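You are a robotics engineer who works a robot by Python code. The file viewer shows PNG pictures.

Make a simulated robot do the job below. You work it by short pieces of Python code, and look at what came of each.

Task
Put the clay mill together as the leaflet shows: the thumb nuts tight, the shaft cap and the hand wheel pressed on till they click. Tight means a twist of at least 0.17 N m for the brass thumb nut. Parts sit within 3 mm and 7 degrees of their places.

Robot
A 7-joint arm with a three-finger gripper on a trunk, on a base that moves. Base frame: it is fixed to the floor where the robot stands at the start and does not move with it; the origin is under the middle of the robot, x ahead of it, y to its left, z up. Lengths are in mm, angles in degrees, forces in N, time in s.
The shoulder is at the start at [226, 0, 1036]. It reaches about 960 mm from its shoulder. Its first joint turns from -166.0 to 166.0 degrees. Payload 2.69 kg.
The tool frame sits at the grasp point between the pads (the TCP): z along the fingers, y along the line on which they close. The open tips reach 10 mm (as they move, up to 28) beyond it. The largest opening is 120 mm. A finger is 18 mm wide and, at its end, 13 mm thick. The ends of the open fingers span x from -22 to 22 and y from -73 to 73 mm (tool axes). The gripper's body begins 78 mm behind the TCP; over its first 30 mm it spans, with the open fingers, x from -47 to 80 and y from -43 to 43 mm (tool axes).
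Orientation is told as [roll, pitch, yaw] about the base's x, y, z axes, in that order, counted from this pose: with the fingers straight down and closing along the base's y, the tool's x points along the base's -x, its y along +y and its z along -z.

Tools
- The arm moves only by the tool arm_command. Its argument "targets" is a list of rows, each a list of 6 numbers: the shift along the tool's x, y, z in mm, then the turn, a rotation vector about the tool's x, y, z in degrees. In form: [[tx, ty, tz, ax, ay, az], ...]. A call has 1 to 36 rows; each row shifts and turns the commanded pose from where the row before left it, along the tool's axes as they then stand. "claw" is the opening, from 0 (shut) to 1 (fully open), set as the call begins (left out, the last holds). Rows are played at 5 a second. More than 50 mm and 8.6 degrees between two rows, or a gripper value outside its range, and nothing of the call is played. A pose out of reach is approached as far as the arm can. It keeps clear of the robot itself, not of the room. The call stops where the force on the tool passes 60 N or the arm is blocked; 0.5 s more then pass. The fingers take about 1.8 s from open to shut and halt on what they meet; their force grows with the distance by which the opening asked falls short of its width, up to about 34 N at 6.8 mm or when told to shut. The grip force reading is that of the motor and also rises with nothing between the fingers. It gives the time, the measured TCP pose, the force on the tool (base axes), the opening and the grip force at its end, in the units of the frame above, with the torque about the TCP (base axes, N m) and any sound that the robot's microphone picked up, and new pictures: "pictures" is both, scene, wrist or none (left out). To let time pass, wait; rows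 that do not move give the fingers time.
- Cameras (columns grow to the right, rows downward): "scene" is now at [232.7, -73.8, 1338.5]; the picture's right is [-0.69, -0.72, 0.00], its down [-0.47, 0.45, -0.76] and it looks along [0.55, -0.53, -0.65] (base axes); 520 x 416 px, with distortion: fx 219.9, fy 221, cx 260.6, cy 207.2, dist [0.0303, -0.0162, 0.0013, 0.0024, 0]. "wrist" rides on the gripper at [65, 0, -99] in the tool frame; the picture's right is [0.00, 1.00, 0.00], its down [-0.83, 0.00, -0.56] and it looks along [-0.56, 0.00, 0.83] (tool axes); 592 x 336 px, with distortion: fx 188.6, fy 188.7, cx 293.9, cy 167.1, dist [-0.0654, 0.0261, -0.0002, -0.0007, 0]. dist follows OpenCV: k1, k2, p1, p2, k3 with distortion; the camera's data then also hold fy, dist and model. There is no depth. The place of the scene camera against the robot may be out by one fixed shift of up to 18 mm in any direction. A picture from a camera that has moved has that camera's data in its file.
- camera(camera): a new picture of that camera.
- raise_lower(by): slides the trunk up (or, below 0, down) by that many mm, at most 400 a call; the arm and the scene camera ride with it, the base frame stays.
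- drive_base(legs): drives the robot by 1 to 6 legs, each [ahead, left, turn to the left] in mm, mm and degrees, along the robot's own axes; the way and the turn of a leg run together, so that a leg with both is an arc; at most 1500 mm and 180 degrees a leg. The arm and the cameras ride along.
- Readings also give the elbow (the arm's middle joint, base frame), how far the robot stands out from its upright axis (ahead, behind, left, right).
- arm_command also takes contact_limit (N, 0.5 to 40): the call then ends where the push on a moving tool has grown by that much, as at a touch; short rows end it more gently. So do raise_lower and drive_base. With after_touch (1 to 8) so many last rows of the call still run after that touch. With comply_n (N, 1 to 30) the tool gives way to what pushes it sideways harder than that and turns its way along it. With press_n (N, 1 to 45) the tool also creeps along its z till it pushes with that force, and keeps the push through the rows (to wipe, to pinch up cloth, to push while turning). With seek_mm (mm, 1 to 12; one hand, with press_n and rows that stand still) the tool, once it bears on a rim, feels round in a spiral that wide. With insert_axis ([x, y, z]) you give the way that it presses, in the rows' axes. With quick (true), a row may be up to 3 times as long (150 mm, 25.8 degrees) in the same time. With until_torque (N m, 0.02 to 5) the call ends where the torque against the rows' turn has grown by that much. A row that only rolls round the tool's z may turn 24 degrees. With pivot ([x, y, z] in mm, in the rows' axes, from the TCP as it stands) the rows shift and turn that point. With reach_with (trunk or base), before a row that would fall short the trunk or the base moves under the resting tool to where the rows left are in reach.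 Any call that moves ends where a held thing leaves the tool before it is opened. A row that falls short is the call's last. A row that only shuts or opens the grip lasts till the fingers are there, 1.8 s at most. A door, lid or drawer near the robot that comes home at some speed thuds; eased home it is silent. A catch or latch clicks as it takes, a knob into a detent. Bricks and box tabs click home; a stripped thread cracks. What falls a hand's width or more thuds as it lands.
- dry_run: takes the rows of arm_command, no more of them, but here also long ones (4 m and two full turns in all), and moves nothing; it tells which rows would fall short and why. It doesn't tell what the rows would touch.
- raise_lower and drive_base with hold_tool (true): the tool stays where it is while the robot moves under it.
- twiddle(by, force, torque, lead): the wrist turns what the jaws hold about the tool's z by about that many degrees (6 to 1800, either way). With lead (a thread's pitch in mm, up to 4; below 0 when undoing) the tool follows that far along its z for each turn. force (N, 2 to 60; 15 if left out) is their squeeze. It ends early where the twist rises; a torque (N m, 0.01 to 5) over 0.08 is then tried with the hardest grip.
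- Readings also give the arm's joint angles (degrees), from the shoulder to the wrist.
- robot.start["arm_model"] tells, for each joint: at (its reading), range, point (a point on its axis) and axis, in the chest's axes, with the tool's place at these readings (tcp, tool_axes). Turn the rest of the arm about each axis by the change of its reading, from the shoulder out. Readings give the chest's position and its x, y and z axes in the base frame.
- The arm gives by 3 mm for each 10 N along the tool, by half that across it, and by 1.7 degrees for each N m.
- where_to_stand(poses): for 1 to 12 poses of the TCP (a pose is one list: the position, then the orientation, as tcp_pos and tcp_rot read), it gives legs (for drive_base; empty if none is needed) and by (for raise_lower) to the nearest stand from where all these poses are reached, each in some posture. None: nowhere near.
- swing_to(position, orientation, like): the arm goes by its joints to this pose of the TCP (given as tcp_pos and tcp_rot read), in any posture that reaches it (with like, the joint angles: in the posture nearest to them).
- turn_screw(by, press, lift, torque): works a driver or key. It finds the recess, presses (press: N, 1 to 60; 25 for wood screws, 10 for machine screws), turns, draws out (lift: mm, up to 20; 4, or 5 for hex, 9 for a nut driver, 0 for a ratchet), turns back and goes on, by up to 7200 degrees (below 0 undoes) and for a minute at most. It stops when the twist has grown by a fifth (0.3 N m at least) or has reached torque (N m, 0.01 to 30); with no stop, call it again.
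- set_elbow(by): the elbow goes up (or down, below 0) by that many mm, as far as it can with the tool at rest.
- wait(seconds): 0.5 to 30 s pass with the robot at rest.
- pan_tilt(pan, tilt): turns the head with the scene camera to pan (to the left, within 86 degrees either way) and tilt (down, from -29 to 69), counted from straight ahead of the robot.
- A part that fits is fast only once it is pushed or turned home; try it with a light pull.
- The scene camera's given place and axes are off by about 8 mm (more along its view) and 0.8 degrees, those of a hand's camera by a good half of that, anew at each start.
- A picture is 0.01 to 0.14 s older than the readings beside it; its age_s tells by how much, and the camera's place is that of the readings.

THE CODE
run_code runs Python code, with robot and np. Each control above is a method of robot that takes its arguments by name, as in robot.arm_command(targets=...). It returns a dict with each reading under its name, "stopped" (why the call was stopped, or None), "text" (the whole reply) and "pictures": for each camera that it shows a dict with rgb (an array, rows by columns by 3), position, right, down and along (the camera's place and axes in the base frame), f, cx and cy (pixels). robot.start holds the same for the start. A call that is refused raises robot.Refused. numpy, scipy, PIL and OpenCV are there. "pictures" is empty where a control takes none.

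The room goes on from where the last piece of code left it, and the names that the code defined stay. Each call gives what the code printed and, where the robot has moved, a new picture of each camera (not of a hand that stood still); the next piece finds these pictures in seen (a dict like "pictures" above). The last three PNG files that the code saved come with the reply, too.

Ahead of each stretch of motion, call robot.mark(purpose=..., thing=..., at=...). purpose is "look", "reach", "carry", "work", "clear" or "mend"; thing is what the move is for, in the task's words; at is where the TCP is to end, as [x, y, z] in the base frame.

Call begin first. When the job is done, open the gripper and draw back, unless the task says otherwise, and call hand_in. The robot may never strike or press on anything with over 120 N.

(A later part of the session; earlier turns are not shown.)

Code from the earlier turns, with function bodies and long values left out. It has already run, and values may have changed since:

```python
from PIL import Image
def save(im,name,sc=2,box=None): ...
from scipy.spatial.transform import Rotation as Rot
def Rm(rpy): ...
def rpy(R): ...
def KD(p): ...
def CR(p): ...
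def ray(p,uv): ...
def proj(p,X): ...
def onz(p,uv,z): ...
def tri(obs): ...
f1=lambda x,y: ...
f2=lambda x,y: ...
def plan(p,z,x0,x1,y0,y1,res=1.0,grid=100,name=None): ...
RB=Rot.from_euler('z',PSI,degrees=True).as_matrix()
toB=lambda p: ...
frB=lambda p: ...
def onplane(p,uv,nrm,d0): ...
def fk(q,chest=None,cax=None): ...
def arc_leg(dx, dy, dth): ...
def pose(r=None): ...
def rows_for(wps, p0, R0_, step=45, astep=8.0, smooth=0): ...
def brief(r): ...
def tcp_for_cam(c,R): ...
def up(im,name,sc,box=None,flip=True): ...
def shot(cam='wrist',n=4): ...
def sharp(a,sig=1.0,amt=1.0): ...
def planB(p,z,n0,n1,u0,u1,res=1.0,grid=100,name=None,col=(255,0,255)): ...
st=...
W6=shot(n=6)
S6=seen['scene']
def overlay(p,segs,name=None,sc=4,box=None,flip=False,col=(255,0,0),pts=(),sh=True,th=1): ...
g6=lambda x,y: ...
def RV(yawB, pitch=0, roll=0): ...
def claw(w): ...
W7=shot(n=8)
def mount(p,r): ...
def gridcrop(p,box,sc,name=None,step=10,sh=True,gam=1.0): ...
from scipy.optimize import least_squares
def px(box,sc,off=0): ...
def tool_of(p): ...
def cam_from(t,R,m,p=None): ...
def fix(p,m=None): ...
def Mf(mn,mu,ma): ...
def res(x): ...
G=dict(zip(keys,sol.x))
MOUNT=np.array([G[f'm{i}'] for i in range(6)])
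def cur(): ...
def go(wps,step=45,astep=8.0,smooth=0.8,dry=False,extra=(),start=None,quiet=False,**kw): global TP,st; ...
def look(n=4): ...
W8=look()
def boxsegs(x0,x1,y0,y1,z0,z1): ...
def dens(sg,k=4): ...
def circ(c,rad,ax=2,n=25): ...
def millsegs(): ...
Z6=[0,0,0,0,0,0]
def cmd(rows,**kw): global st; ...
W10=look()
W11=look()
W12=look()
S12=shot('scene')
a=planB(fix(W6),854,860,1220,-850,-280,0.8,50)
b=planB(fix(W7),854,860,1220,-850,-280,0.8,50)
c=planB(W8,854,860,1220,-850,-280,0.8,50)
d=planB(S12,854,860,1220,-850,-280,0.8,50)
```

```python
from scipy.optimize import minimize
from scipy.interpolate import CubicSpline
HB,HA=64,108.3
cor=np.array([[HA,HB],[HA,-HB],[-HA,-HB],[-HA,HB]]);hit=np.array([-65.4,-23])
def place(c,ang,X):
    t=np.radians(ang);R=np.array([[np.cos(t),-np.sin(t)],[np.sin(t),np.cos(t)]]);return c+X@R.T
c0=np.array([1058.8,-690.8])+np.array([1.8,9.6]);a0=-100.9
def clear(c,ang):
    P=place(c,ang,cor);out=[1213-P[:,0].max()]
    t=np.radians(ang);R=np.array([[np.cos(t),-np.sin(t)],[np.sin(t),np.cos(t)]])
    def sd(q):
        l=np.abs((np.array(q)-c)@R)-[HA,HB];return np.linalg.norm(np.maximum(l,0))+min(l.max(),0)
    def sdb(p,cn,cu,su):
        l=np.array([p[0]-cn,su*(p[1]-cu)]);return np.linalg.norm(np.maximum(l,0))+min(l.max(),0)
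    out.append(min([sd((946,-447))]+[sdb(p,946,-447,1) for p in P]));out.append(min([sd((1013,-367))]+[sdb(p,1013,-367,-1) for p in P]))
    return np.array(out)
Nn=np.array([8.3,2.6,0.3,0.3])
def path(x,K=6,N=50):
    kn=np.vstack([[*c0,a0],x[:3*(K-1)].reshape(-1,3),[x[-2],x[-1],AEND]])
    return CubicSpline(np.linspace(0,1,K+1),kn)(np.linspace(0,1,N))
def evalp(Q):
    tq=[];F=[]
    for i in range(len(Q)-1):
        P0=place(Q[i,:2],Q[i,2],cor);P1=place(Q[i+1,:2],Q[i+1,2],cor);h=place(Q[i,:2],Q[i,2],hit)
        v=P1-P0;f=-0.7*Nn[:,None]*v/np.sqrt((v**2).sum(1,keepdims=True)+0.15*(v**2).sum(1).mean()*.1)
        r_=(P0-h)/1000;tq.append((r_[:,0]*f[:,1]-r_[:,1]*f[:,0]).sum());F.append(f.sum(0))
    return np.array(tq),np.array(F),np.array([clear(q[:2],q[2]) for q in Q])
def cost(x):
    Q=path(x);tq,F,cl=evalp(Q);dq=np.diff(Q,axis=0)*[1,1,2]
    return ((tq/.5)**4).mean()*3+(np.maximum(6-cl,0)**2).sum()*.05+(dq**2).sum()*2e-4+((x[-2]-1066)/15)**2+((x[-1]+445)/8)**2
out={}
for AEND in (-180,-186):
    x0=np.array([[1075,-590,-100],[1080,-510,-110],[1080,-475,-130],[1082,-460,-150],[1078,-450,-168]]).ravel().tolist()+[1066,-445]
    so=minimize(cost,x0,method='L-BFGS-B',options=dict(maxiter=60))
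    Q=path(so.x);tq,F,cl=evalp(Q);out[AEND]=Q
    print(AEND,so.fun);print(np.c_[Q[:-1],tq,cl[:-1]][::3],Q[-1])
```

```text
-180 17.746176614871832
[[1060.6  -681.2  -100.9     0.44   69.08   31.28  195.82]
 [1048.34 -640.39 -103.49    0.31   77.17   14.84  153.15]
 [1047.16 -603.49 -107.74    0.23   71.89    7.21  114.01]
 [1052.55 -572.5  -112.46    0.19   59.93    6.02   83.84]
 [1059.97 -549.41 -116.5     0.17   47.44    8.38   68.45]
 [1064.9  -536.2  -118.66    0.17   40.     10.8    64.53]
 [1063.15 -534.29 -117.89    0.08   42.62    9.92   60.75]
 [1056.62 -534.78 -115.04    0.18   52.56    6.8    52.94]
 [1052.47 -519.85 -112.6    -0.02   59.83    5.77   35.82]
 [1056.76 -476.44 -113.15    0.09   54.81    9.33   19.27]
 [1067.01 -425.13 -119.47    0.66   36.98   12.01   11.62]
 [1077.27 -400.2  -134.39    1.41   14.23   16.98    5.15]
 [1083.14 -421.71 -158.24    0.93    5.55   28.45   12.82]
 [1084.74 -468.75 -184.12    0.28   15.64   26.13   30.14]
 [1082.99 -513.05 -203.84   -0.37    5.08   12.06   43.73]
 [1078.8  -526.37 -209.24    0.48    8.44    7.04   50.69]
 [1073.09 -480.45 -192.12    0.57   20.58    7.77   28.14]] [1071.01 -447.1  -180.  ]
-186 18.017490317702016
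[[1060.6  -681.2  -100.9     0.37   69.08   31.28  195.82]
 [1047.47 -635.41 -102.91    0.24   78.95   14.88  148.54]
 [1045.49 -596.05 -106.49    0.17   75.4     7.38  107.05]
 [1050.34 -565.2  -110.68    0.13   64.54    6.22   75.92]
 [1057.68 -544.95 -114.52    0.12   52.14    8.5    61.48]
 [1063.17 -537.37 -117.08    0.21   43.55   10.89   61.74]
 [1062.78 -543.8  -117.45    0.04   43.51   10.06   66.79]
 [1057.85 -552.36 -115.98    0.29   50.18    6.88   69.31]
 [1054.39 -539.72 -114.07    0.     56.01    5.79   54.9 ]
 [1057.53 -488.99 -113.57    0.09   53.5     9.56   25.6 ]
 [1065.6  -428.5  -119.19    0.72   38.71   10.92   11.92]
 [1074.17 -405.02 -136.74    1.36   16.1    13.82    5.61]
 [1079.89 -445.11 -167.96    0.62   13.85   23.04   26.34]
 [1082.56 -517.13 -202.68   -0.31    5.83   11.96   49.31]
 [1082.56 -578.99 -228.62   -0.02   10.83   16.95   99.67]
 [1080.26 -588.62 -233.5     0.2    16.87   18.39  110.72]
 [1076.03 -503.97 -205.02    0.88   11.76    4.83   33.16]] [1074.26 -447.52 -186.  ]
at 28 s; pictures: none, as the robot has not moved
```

```python
def Tm(c,ang):
    T=np.eye(4);T[:3,:3]=RB@Rot.from_euler('z',ang,degrees=True).as_matrix();T[:3,3]=frB([c[0],c[1],0]);return T
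def slide_wps(poses,t0,R0_):
    T0=Tm(*poses[0]);out=[]
    for c,a in poses[1:]:
        D=Tm(c,a)@np.linalg.inv(T0);out.append((D[:3,:3]@t0+D[:3,3],D[:3,:3]@R0_))
    return out
Qc=np.array([-HA,HB])
def c_from_Q(Q,ang): return np.array(Q)-place(np.zeros(2),ang,Qc)
Q0=place(c0,a0,Qc);print(Q0)
poses=[(c_from_Q(Q0+(np.array([1197,-509])-Q0)*f,a0+(-118.5-a0)*f),a0+(-118.5-a0)*f) for f in np.linspace(0,1,6)]
print(evalp(np.array([[*c,a] for c,a in poses])))
t0,R_=cur()
wps=slide_wps(poses,t0,R_)
if go(wps,step=10,astep=3,dry=True):
    robot.mark(purpose="carry",thing="mill base",at=list(wps[-1][0]))
    r=go(wps,step=10,astep=3,contact_limit=20)
    W13=look()
    MP=[*poses[-1][0],poses[-1][1]];M=Mf(*MP)
    overlay(W13,millsegs(),'a.png',2.5);
```

```text
[1143.92 -586.96]
(array([-0.03,  0.03,  0.09,  0.15,  0.21]), array([[ 0.56, -7.86],
       [ 0.42, -7.88],
       [ 0.28, -7.89],
       [ 0.12, -7.89],
       [-0.03, -7.9 ]]), array([[ 69.08,  31.28, 195.82],
       [ 58.46,  30.63, 173.38],
       [ 47.85,  30.66, 152.41],
       [ 37.23,  31.4 , 133.68],
       [ 26.62,  32.89, 118.36],
       [ 16.  ,  35.16, 107.99]]))
12 rows every row is in reach
t 31.0 B [1066.76 -569.34  921.1 ] rot [0.7, -0.3, 139.9] F [6.2, -0.2, 0.4] T [-0.1, -0.12, -0.26] w 11.8 g 34.0 stop stopped in row 6: the force on the tool changed by as much as was asked; the commanded pose now lies on the row's line, as far along as the tool got
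   q [-24.7, 107.2, 91.0, 84.6, 72.0, 90.3, -42.4] elbowB [ 859.35 -272.74 1141.  ] chestz 1036.8 {"joints allow a turn about the tool's z of": [210.0, -130.0], 'stopped in row 6': "the force on the tool changed by as much as was asked; the commanded pose now lies on the row's line, as far along as the tool got"}
   camTCP B [1067.94 -568.08  921.86] err [-31.71 -63.73   1.68] rot err [-0.09  0.07 10.96]
at 31 s; pictures: scene, wrist, a.png
```

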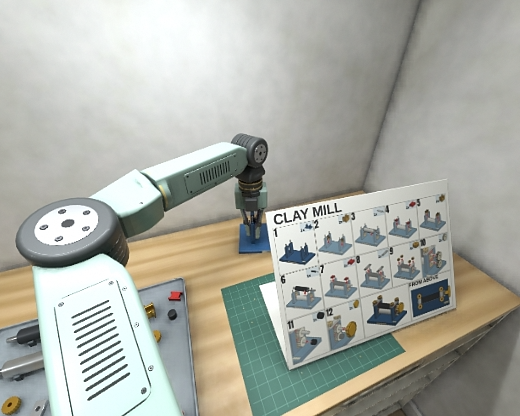

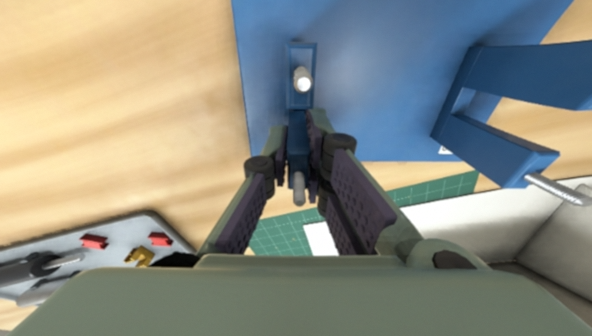

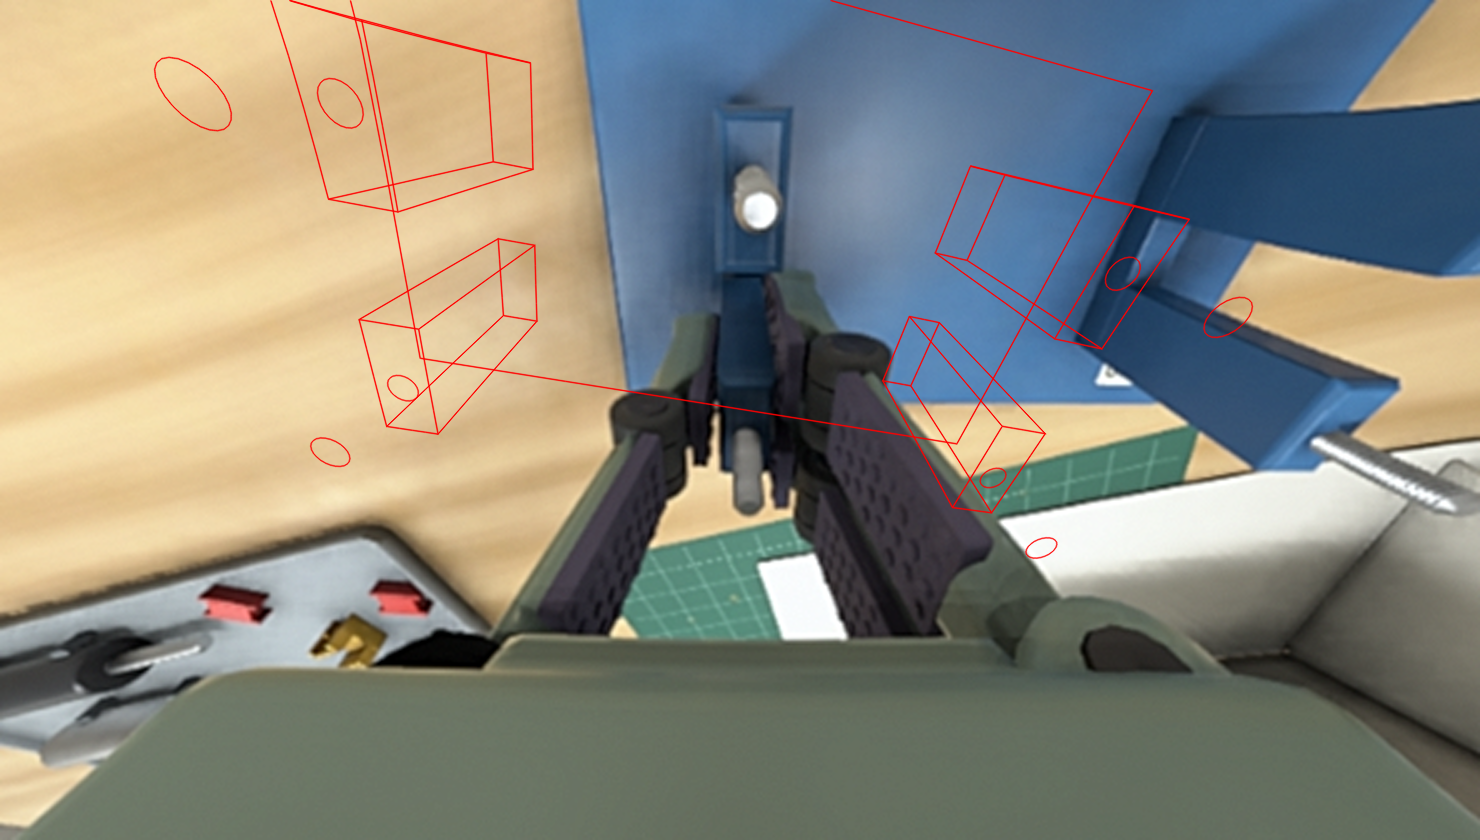

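```python
t0,R_=cur()
pe,Re=wps[-1]
r=go([(t0+[0,0,5],R_),(np.array([pe[0],pe[1],t0[2]+7]),Re)],step=8,astep=3,smooth=.3,contact_limit=32)
W13=look()
overlay(W13,millsegs(),'a.png',2.5);
```

```text
t 34.4 B [1093.68 -513.71  923.  ] rot [1.3, -0.7, 129.2] F [-6.5, -6.3, -13.9] T [-0.24, 0.01, -0.18] w 11.8 g 33.8 stop None
   q [-29.5, 105.9, 90.1, 81.3, 72.8, 92.3, -24.0] elbowB [ 853.08 -242.27 1133.5 ] chestz 1036.1 {"joints allow a turn about the tool's z of": [190.0, -150.0]}
   camTCP B [1095.41 -511.31  922.63] err [-4.24 -6.96 -6.23] rot err [-0.04  0.79  0.2 ]
at 34 s; pictures: scene, wrist, a.png
```

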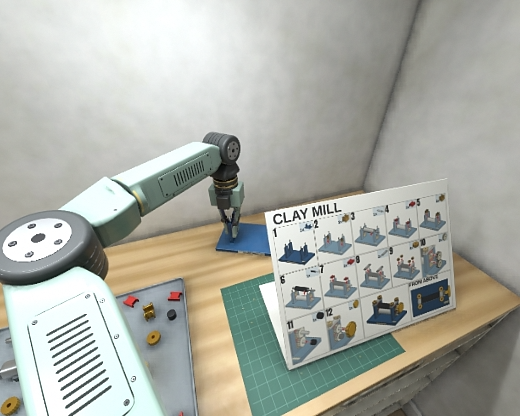

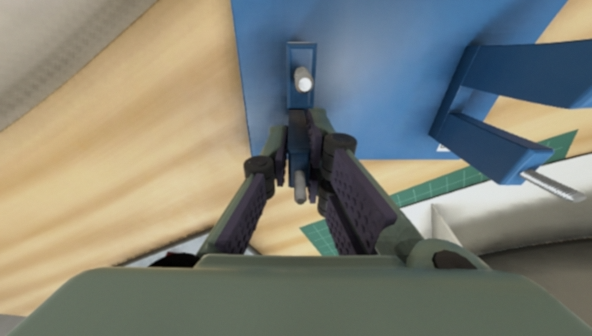

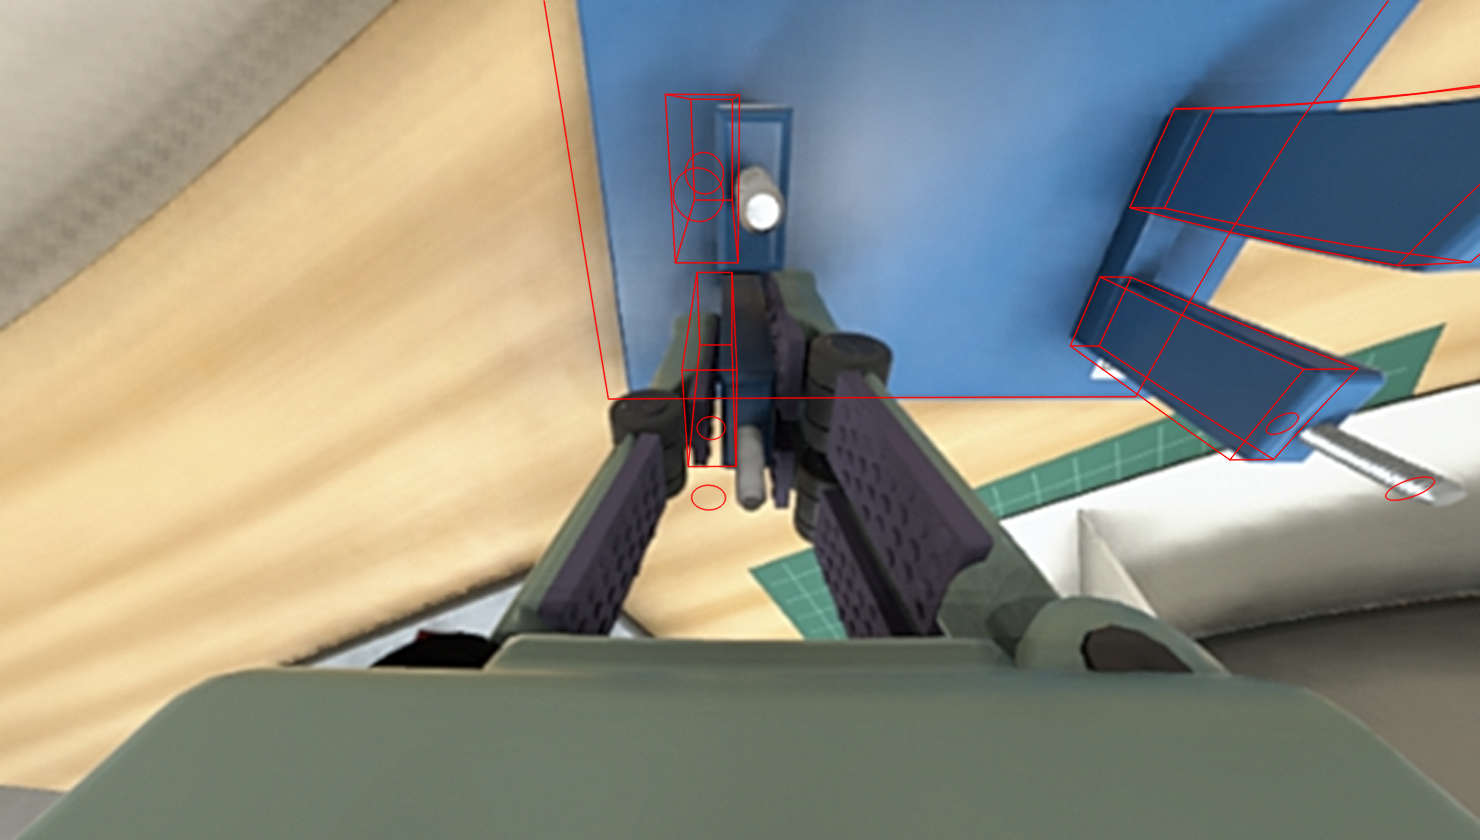

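```python
MP=[MP[0]-3.6,MP[1]-6.2,MP[2]+.2];M=Mf(*MP)
robot.mark(purpose="clear",thing="mill base",at=list(TP[0]+[0,0,80]))
cmdp=(pe*[1,1,0]+[0,0,t0[2]+7],Re)
r=go([(TP[0],Re)],start=cmdp,claw=claw(42),extra=[Z6,Z6],quiet=True)
pg=M([G['D'],-23,919]);Rg=RV(MP[2]+270)
robot.mark(purpose="reach",thing="mill base",at=list(pg))
t0,R_=cur()
r=go([(t0*[1,1,0]+[0,0,1012],Rg),(pg*[1,1,0]+[0,0,1012],Rg),(pg*[1,1,0]+[0,0,992],Rg)],step=40,smooth=.4)
W14=look()
overlay(W14,millsegs(),'a.png',4,(100,0,440,240));
```

```text
t 36.7 B [1033.63 -629.64  990.1 ] rot [-0.1, -0.2, 129.4] F [0.0, -0.9, -0.1] T [0.01, -0.02, 0.01] w 42.0 g 0.1 stop None
   q [-17.6, 112.8, 87.4, 81.4, 67.7, 95.9, -37.5] elbowB [ 861.37 -314.85 1179.1 ] chestz 1036.2 {"joints allow a turn about the tool's z of": [210.0, -140.0]}
   camTCP B [1035.68 -629.75  991.71] err [ 1.47 -3.2  -0.29] rot err [ 0.21 -0.05 -0.28]
at 37 s; pictures: scene, wrist, a.png
```

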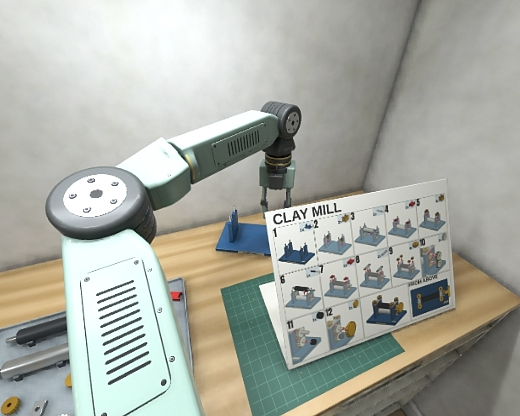

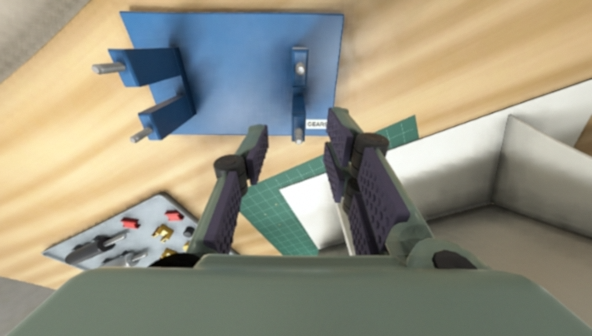

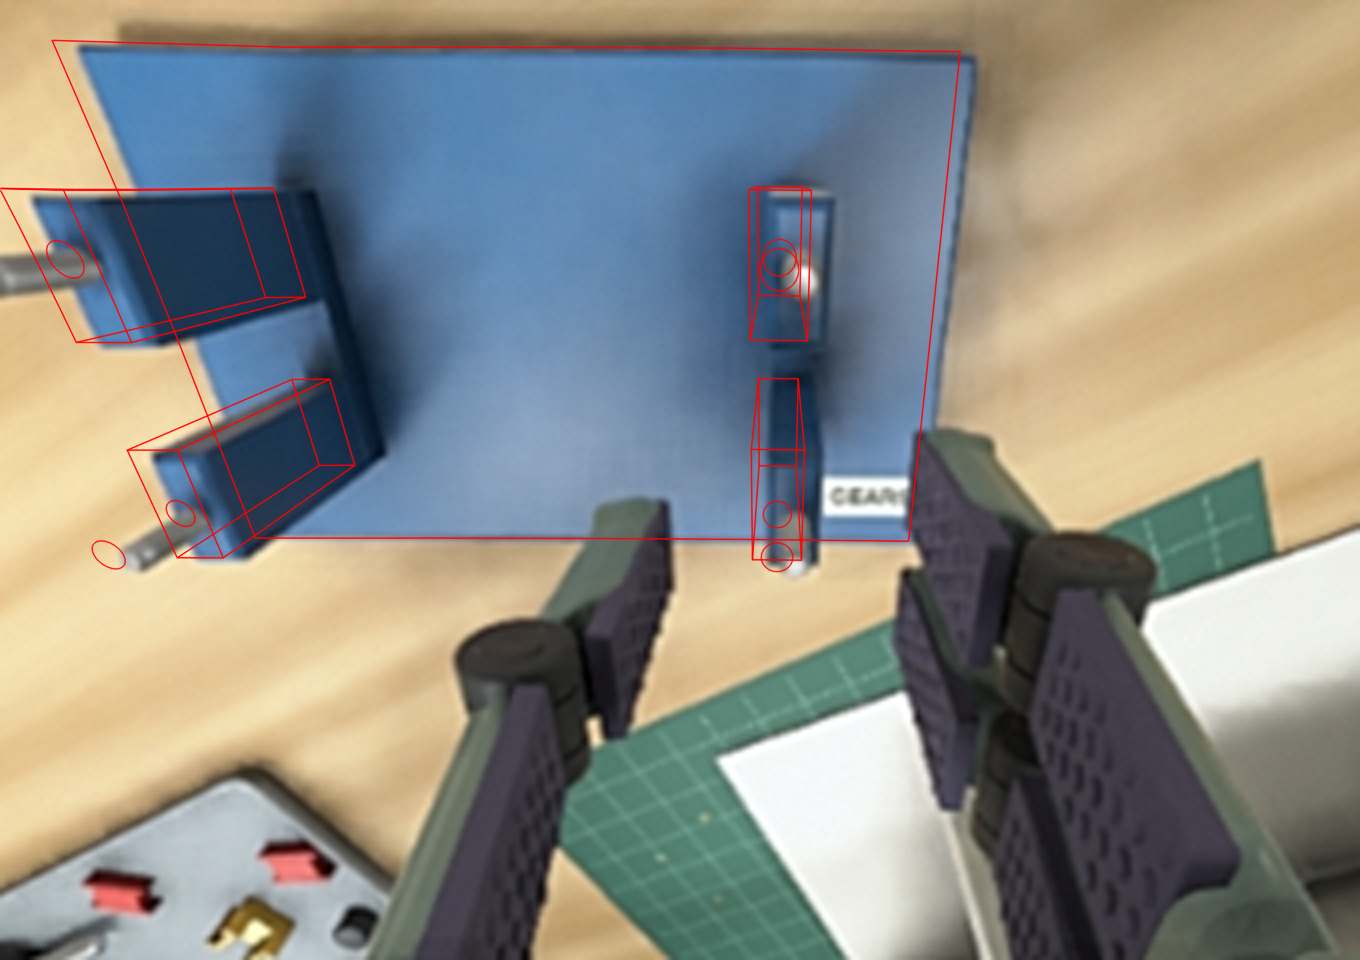

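```python
from scipy.ndimage import map_coordinates, gaussian_filter
def tipz(w):
    return np.interp(w,[0,12,30,45,60,90,120],[28,28,27.8,27.2,26,20.5,10])
def hand_boxes(p,w):
    e=tipz(w);bx=[]
    for x0,x1,sg in ((-9.5,9.5,-1),(3.5,22.5,1),(-22.5,-3.5,1)):
        y0,y1=sorted([sg*(w/2-.3),sg*(w/2+13)]);bx.append((x0,x1,y0,y1,e-48,e+.5))
        y0,y1=sorted([sg*(w/2+3),sg*(w/2+24)]);bx.append((x0-1,x1+1,y0,y1,e-62,e-42))
        y0,y1=sorted([sg*(min(w/2,24)+2),sg*(max(w/2,24)+24)]);bx.append((x0-1,x1+1,y0,y1,-85,e-55))
    bx.append((-47,30,-60,60,-130,-72))
    return [(p['R'],p['t'],b) for b in bx]
def visible(p,X,boxes,eps=.35):
    o=p['position'];vis=np.ones(len(X),bool)
    for R,t,b in boxes:
        ol=(o-t)@R;d=(X-o)@R;d=np.where(np.abs(d)<1e-9,1e-9,d)
        lo=np.array(b[0::2],float);hi=np.array(b[1::2],float);lo,hi=np.minimum(lo,hi)+eps,np.maximum(lo,hi)-eps
        t1=(lo-ol)/d;t2=(hi-ol)/d;tn=np.minimum(t1,t2).max(1);tf=np.maximum(t1,t2).min(1)
        vis&=~((tn<tf)&(tn<1)&(tf>0))
    return vis
def seg_samples(segs,ds=2.0,trim=1.0):
    X=[];T=[]
    for sg,n in segs:
        a,b=np.array(sg[0],float),np.array(sg[1],float);L=np.linalg.norm(b-a)+1e-9
        f=np.linspace(trim/L,1-trim/L,n)[:,None] if n>1 else np.array([[.5]]);X.append(a+(b-a)*f);T.append(np.repeat([(b-a)/L],n,0))
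    return np.vstack(X),np.vstack(T)
def edge_search(p,X,T,rad,sig=.7,minmag=4):
    if 'g' not in p or p.get('gs')!=sig: p['g']=np.stack([gaussian_filter(p['rgb'][...,c].astype(float),sig) for c in range(3)],-1);p['gs']=sig
    uv=np.atleast_2d(proj(p,X));t=np.atleast_2d(proj(p,X+T*.2))-uv;tl=np.linalg.norm(t,axis=1);t/=tl[:,None]+1e-12;n=np.c_[-t[:,1],t[:,0]]
    ss=np.arange(-rad-.5,rad+.51,.25);pr=0
    for k in (-.7,0,.7):
        q=uv[:,None]+n[:,None]*ss[None,:,None]+t[:,None]*k
        pr=pr+np.stack([map_coordinates(p['g'][...,c],[q[...,1],q[...,0]],order=3 if False else 1,mode='nearest') for c in range(3)],-1)/3
    g=np.linalg.norm(pr[:,4:]-pr[:,:-4],axis=2);sc=ss[2:-2];g=gaussian_filter(g,(0,1.2),mode='nearest')
    loc=np.zeros_like(g,bool);loc[:,1:-1]=(g[:,1:-1]>=g[:,:-2])&(g[:,1:-1]>g[:,2:])
    k=np.argmax(np.sqrt(g)*loc*np.exp(-.5*(sc/(rad*.8))**2),1);i=np.arange(len(k));kk=np.clip(k,1,len(sc)-2)
    den=g[i,kk-1]-2*g[i,kk]+g[i,kk+1];off=sc[kk]+.25*np.clip(.5*(g[i,kk-1]-g[i,kk+1])/np.where(den==0,-1e-9,den),-1,1)
    H,W_=p['rgb'].shape[:2]
    ok=loc[i,k]&(g[i,k]>minmag)&(uv[:,0]>3)&(uv[:,0]<W_-4)&(uv[:,1]>3)&(uv[:,1]<H-4)&(tl>.05)
    return uv+n*off[:,None],n,np.minimum(g[i,k]/20,1)**.5*ok
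def fit_edges(views,model,g,free,prior=None,rads=(6,4,2.5,1.8,1.5),verbose=True,extra=None):
    # views: list of pictures; model(g,p,i)->(picture,X,T,boxes)
    g=dict(g);g0=dict(g)
    for rad in rads:
        ob=[]
        for i,p in enumerate(views):
            q,X,T,bx=model(g,p,i);vis=visible(q,X,bx)&(((X-q['position'])@q['along'])>20)
            uv,n,w=edge_search(q if q.get('rgb') is not None else p,X,T,rad);w=w*vis;ob.append((uv,n,w,w>0))
        def res(x):
            gg=dict(g);gg.update(zip(free,x));o=[]
            for i,p in enumerate(views):
                q,X,T,bx=model(gg,p,i);uv,n,w,m=ob[i]
                if m.any(): o.append(((np.atleast_2d(proj(q,X[m]))-uv[m])*n[m]).sum(1)*w[m])
            if prior: o.append([(gg[k]-(v[0] if isinstance(v,tuple) else g0[k]))/(v[1] if isinstance(v,tuple) else v)*.6 for k,v in prior.items()])
            if extra: o.append(extra(gg))
            return np.concatenate(o)
        so=least_squares(res,[g[k] for k in free],loss='cauchy',f_scale=max(.35,rad/5),diff_step=None,x_scale=1.0,max_nfev=15)
        g.update(zip(free,[float(v) for v in so.x]))
    sd=np.sqrt(np.diag(np.linalg.pinv(so.jac.T@so.jac)))*.6
    if verbose: print('n',len(so.fun),'med|r| %.2f'%np.median(np.abs(so.fun)),' '.join(f'{k}={g[k]:.2f}({e:.2f})' for k,e in zip(free,sd)))
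    return g
def box_edges(b,n=(4,6,8),bottom=False):
    x0,x1,y0,y1,z0,z1=b;e=[]
    for z in ((z0,z1) if bottom else (z1,)):
        e+=[(([x0,y,z],[x1,y,z]),n[0]) for y in (y0,y1)]+[(([x,y0,z],[x,y1,z]),n[1]) for x in (x0,x1)]
    if n[2]: e+=[(([x,y,z0],[x,y,z1]),n[2]) for x in (x0,x1) for y in (y0,y1)]
    return e
def frame(n,u,ang,z=0): return RB@Rot.from_euler('z',ang,degrees=True).as_matrix(),frB([n,u,z])
def mill_local(g):
    bx=[(-g['a0'],g['a0'],-g['hb'],g['hb'],g['zp']-12,g['zp'])];e=box_edges(bx[0],(40,26,0))
    for sa in (-1,1):
        bx.append((sa*g['D']-g['t'],sa*g['D']+g['t'],-g['wo'],g['wo'],g['zp'],g['zb']))
        for sb in (-1,1):
            b=(sa*g['D']-g['t'],sa*g['D']+g['t'],sb*g['wi'],sb*g['wo'],g['zb'],g['zt']);bx.append(b);e+=box_edges(b,(5,10,16))
    return e,bx
def view_cam(g,p,i):
    m=np.array([g.get(f'm{k}',MOUNT[k]) for k in range(6)])
    d=np.array([g.get(f'v{i}_{k}',0) for k in range(6)])
    t=p['t']+d[:3];R=Rot.from_rotvec(d[3:],degrees=True).as_matrix()@p['R']
    if 'g' not in p: p['g']=np.stack([gaussian_filter(p['rgb'][...,c].astype(float),.7) for c in range(3)],-1);p['gs']=.7
    q=cam_from(t,R,m,p);q.update(t=t,R=R);return q
def mill_model(g,p,i):
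    q=view_cam(g,p,i);k=p.get('mp','');R,o=frame(g['mn'+k],g['mu'+k],g['ma'+k],g.get('mz',0));e,bx=mill_local(g);X,T=seg_samples(e,trim=1.5)
    return q,X@R.T+o,T@R.T,[(R,o,b) for b in bx]+hand_boxes(q,p['w'])
def look(n=4):
    p=fix(shot(n=n));p['w']=st['width'];p['r']={k:v for k,v in st.items() if k!='pictures'};return p
F6=fix(W6);F6['w']=120;F7=fix(W7);F7['w']=60;W8['w']=40;W14['w']=42
for p in (F6,F7,W8): p['mp']='0'
G.update(mn0=G['mn'],mu0=G['mu'],ma0=G['ma'],mn=MP[0]-2.5,mu=MP[1]-3,ma=MP[2])
import time;t_=time.time()
G=fit_edges([W14],mill_model,G,['mn','mu','ma']);print(time.time()-t_)
MP=[G['mn'],G['mu'],G['ma']];M=Mf(*MP)
overlay(W14,millsegs(),'a.png',4,(70,0,410,200));
```

```text
n 335 med|r| 0.28 mn=1082.45(0.09) mu=-583.03(0.10) ma=-118.54(0.08)
0.36244821548461914
at 37 s; pictures: a.png
```

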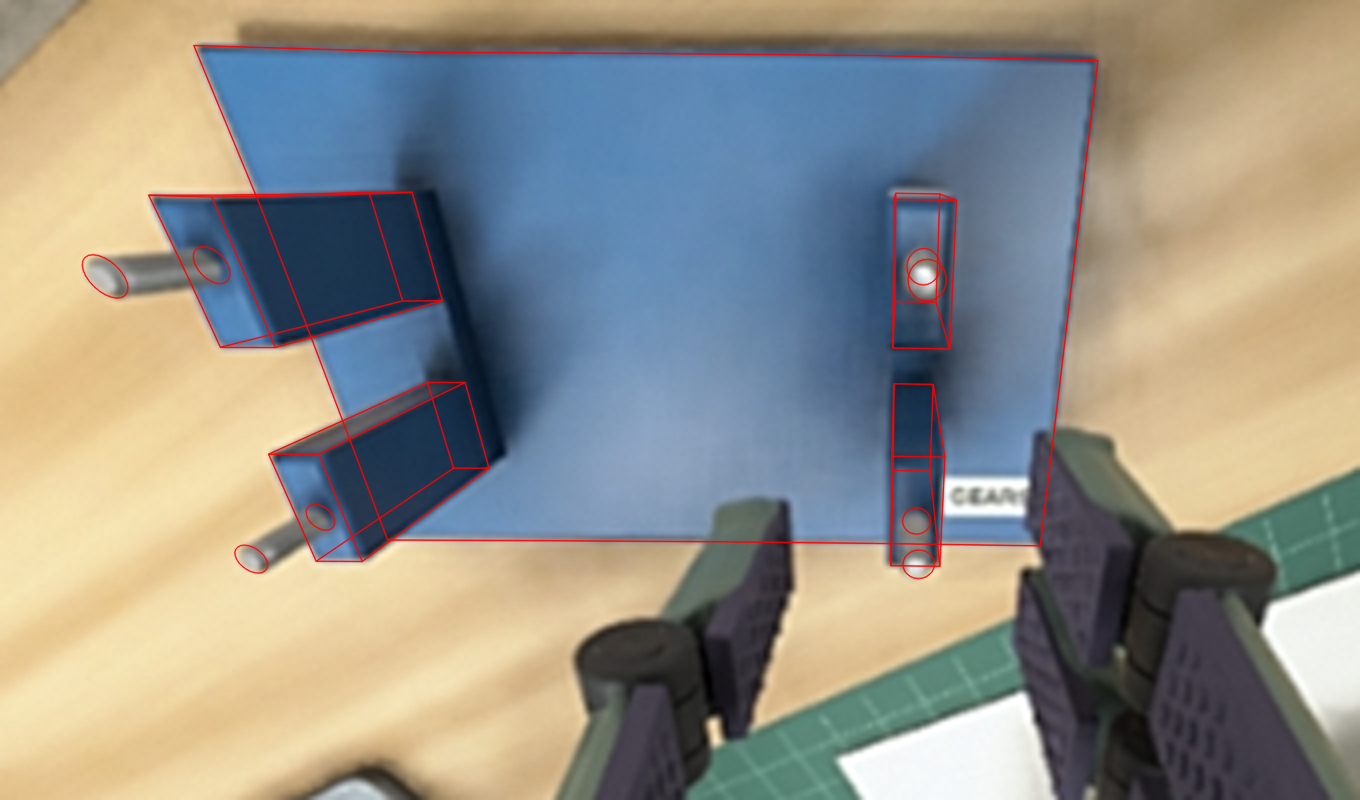

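```python
pg=M([G['D'],-23,918]);Rg=RV(MP[2]+270)
r=go([(pg+[0,0,50],Rg),(pg,Rg)],step=25,smooth=.3,contact_limit=8)
r=cmd([Z6,Z6],claw=0)
W15=look()
planB(W13,850,1100,1260,-560,-330,0.5,20,name='a.png')
c1=np.array(MP[:2]);a1=MP[2];Q1=place(c1,a1,Qc)
angs=np.linspace(a1,-180,13)
Qs=np.c_[np.interp(angs[::-1],[-180,-168,-155,-135,a1],[1170,1188,1200,1200,Q1[0]])[::-1],np.interp(angs[::-1],[-180,-135,a1],[-510,-511,Q1[1]])[::-1]]
poses=[(c_from_Q(q,a),a) for q,a in zip(Qs,angs)]
print(np.array([[*c,a,*clear(c,a)] for c,a in poses]))
t0,R_=cur()
wps=[(p+[0,0,10+k*.25],R) for k,(p,R) in enumerate(slide_wps([poses[0]]+poses,t0,R_))]
go(wps,step=12,astep=3,dry=True)
```

```text
t 40.1 B [1028.28 -628.14  918.5 ] rot [0.0, -0.1, 129.4] F [0.2, 0.1, 1.0] T [0.0, -0.01, 0.0] w 42.0 g 0.1 stop None
   q [-19.1, 108.1, 91.4, 87.9, 71.8, 89.4, -40.5] elbowB [ 869.   -303.57 1145.7 ] chestz 1036.2 {"joints allow a turn about the tool's z of": [210.0, -130.0]}
   camTCP B [1028.9  -629.18  919.9 ] err [-2.08  0.35  1.9 ] rot err [-0.03  0.1  -0.02]
t 41.2 B [1029.08 -628.25  918.4 ] rot [-0.1, 0.2, 129.5] F [2.6, 1.3, -0.2] T [-0.02, -0.02, -0.24] w 12.5 g 33.6 stop None
   q [-19.3, 108.1, 91.4, 88.2, 72.0, 89.2, -40.7] elbowB [ 870.32 -304.44 1151.2 ] chestz 1036.2 {'mean force': [1.06, 0.76, -0.06], "joints allow a turn about the tool's z of": [210.0, -130.0]}
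[[1082.45 -583.03 -118.54   22.58   28.49  111.25]
 [1080.1  -570.81 -123.66   19.6    20.8   107.56]
 [1078.65 -558.16 -128.78   16.62   14.93  106.91]
 [1078.15 -545.15 -133.9    13.64   10.94  106.48]
 [1076.27 -533.61 -139.03   13.      6.53  103.27]
 [1074.74 -522.36 -144.15   13.      3.47   98.08]
 [1074.2  -511.01 -149.27   13.      2.41   91.06]
 [1074.68 -499.67 -154.39   13.      3.35   82.29]
 [1071.98 -488.41 -159.51   17.17    2.13   70.37]
 [1069.72 -477.33 -164.63   21.89    2.96   57.41]
 [1067.41 -466.51 -169.76   27.63    7.71   43.6 ]
 [1064.1  -456.04 -174.88   35.32    8.52   29.24]
 [1061.7  -446.   -180.     43.      7.4    15.  ]]
22 rows every row is in reach
at 41 s; pictures: scene, wrist, a.png
```

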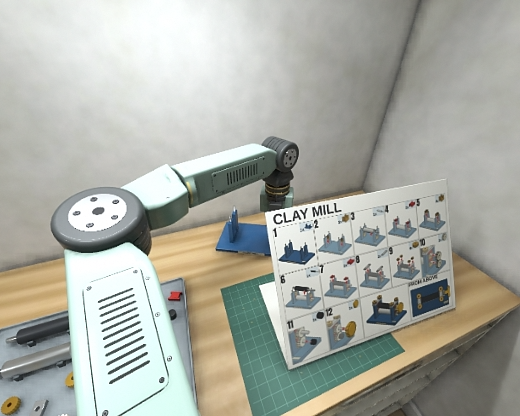

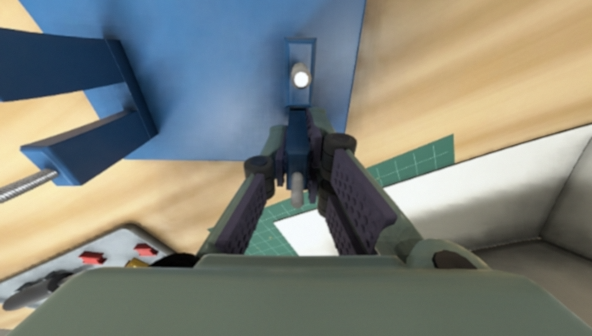

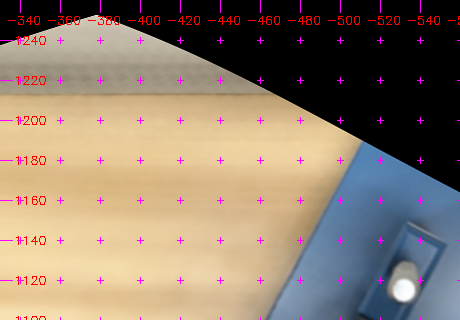

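```python
robot.mark(purpose="carry",thing="mill base",at=list(wps[-1][0]))
r=go(wps,step=12,astep=3,smooth=.4,contact_limit=36)
W16=look()
g=dict(G);g.update(mn=poses[-1][0][0],mu=poses[-1][0][1],ma=-180)
d=toB(TP[0]-wps[-1][0]);g['mn']+=d[0];g['mu']+=d[1]
g=fit_edges([W16],mill_model,g,['mn','mu','ma','mz'] if 'mz' in g else ['mn','mu','ma'],rads=(12,8,5,3,2))
MP=[g['mn'],g['mu'],g['ma']];M=Mf(*MP)
overlay(W16,millsegs(),'a.png',2.5);
```

```text
t 50.3 B [ 999.75 -421.37  925.1 ] rot [0.7, 0.5, 67.9] F [2.8, -3.7, -21.1] T [0.08, 0.24, 0.0] w 12.2 g 33.7 stop None
   q [-50.7, 102.1, 80.1, 106.7, 74.7, 95.7, 31.5] elbowB [ 786.02 -134.77 1117.2 ] chestz 1036.1 {"joints allow a turn about the tool's z of": [140.0, -210.0]}
   camTCP B [1000.97 -422.19  927.29] err [ 2.46 -2.4  -4.95] rot err [-0.01  1.05 -0.23]
n 191 med|r| 0.55 mn=1066.97(0.11) mu=-446.07(0.06) ma=-179.40(0.05)
at 50 s; pictures: scene, wrist, a.png
```

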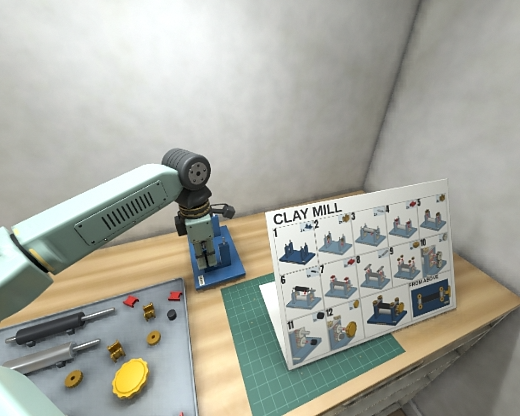

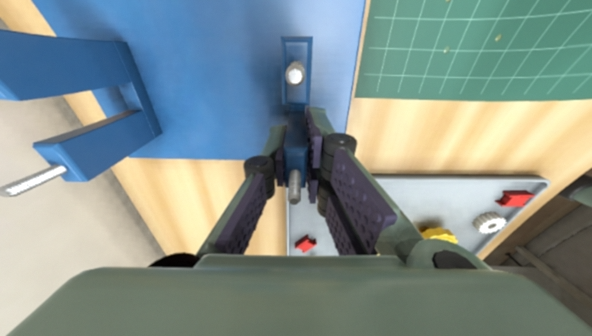

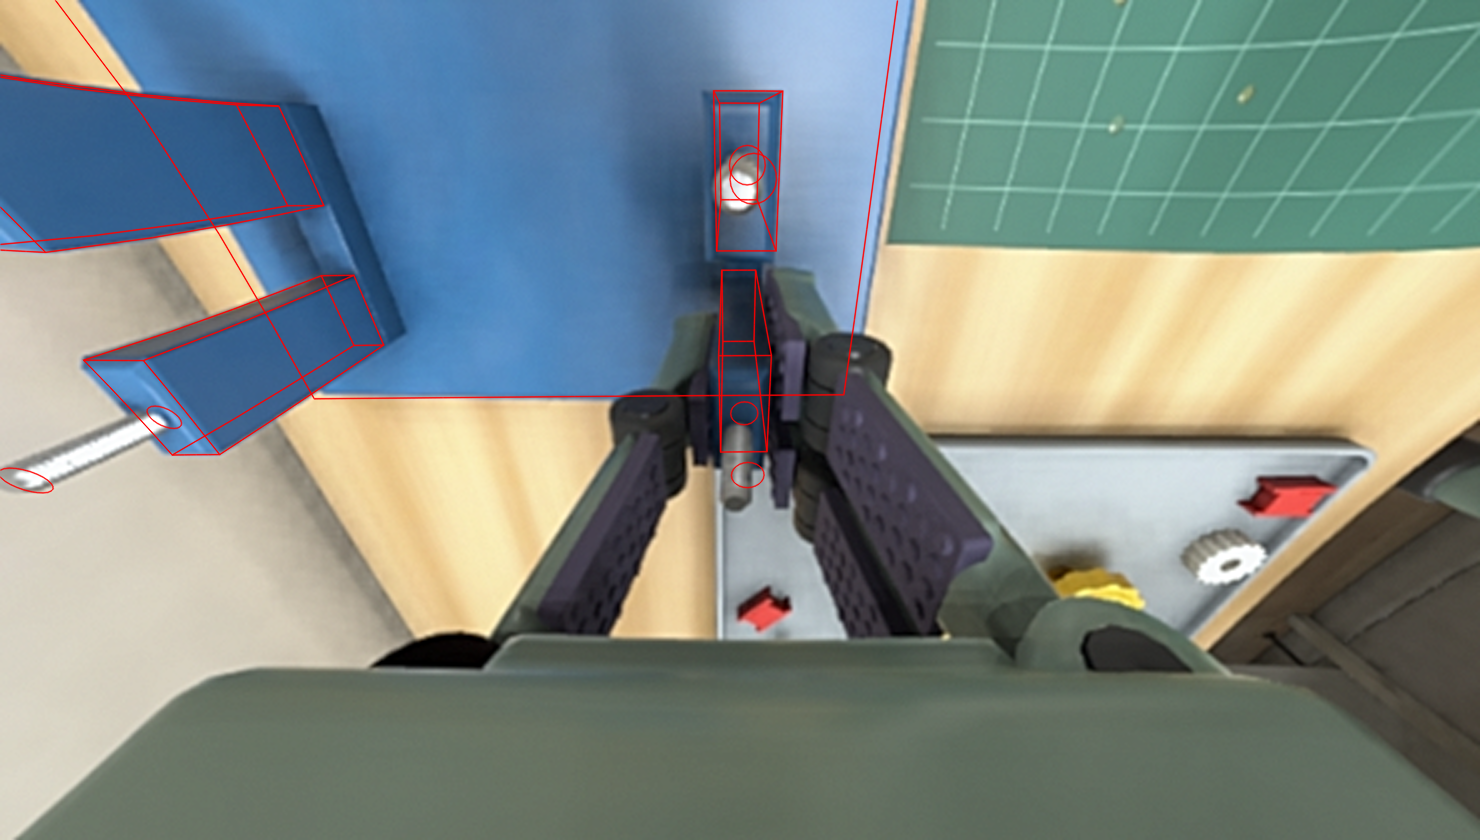

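```python
cmdp=wps[-1]
pd=np.array([TP[0][0],TP[0][1],919.5])
r=go([(pd,cmdp[1])],start=cmdp,step=2.5,extra=[Z6])
robot.mark(purpose="clear",thing="mill base",at=list(pd+[0,0,85]))
r=cmd([Z6,Z6],claw=claw(44))
r=go([(pd+[0,0,85],cmdp[1])],start=(pd,cmdp[1]),step=35)
W17=look(6)
g.update(mn=1066,mu=-446)
g=fit_edges([W17],mill_model,g,['mn','mu','ma'])
G.update(mn1=G['mn'],mu1=G['mu'],ma1=G['ma']);W14['mp']='1'
G.update(mn=g['mn'],mu=g['mu'],ma=g['ma'])
MP=[g['mn'],g['mu'],g['ma']];M=Mf(*MP)
overlay(W17,millsegs(),'a.png',4,(70,0,410,200));
S17=shot('scene',6)
gridcrop(S17,(0,270,210,416),6.5,'b.png');
```

```text
t 51.8 B [ 999.87 -423.8   919.3 ] rot [0.5, 0.4, 68.2] F [-6.0, 7.4, -13.0] T [0.07, 0.15, 0.17] w 12.2 g 33.5 stop None
   q [-50.6, 101.7, 80.8, 107.3, 75.4, 95.1, 30.9] elbowB [ 785.27 -132.91 1117.6 ] chestz 1036.6 {"joints allow a turn about the tool's z of": [140.0, -210.0]}
   camTCP B [ 999.28 -423.44  920.78] err [-1.69 -1.26  1.28] rot err [-0.08  0.65 -0.01]
t 53.9 B [ 997.01 -423.66  921.6 ] rot [0.6, 0.4, 68.2] F [0.9, 0.3, -0.2] T [-0.01, -0.01, -0.05] w 44.1 g 0.1 stop None
   q [-50.7, 101.8, 80.7, 107.2, 75.2, 95.2, 31.0] elbowB [ 785.27 -132.91 1117.6 ] chestz 1036.5 {'mean force': [-0.02, -0.16, -2.97], "joints allow a turn about the tool's z of": [140.0, -210.0]}
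t 55.0 B [1000.38 -423.49 1002.2 ] rot [0.3, 0.6, 68.1] F [0.4, -0.7, 0.2] T [0.02, 0.0, 0.02] w 44.1 g 0.1 stop None
   q [-49.6, 107.5, 74.0, 101.4, 68.9, 101.0, 32.7] elbowB [ 781.52 -143.38 1154.8 ] chestz 1036.5 {"joints allow a turn about the tool's z of": [140.0, -210.0]}
   camTCP B [1001.08 -423.23 1001.58] err [ 0.11 -1.05 -2.92] rot err [-0.36  0.45  0.  ]
n 292 med|r| 0.28 mn=1063.24(0.10) mu=-446.90(0.07) ma=-179.24(0.06)
at 55 s; pictures: scene, wrist, a.png, b.png
```

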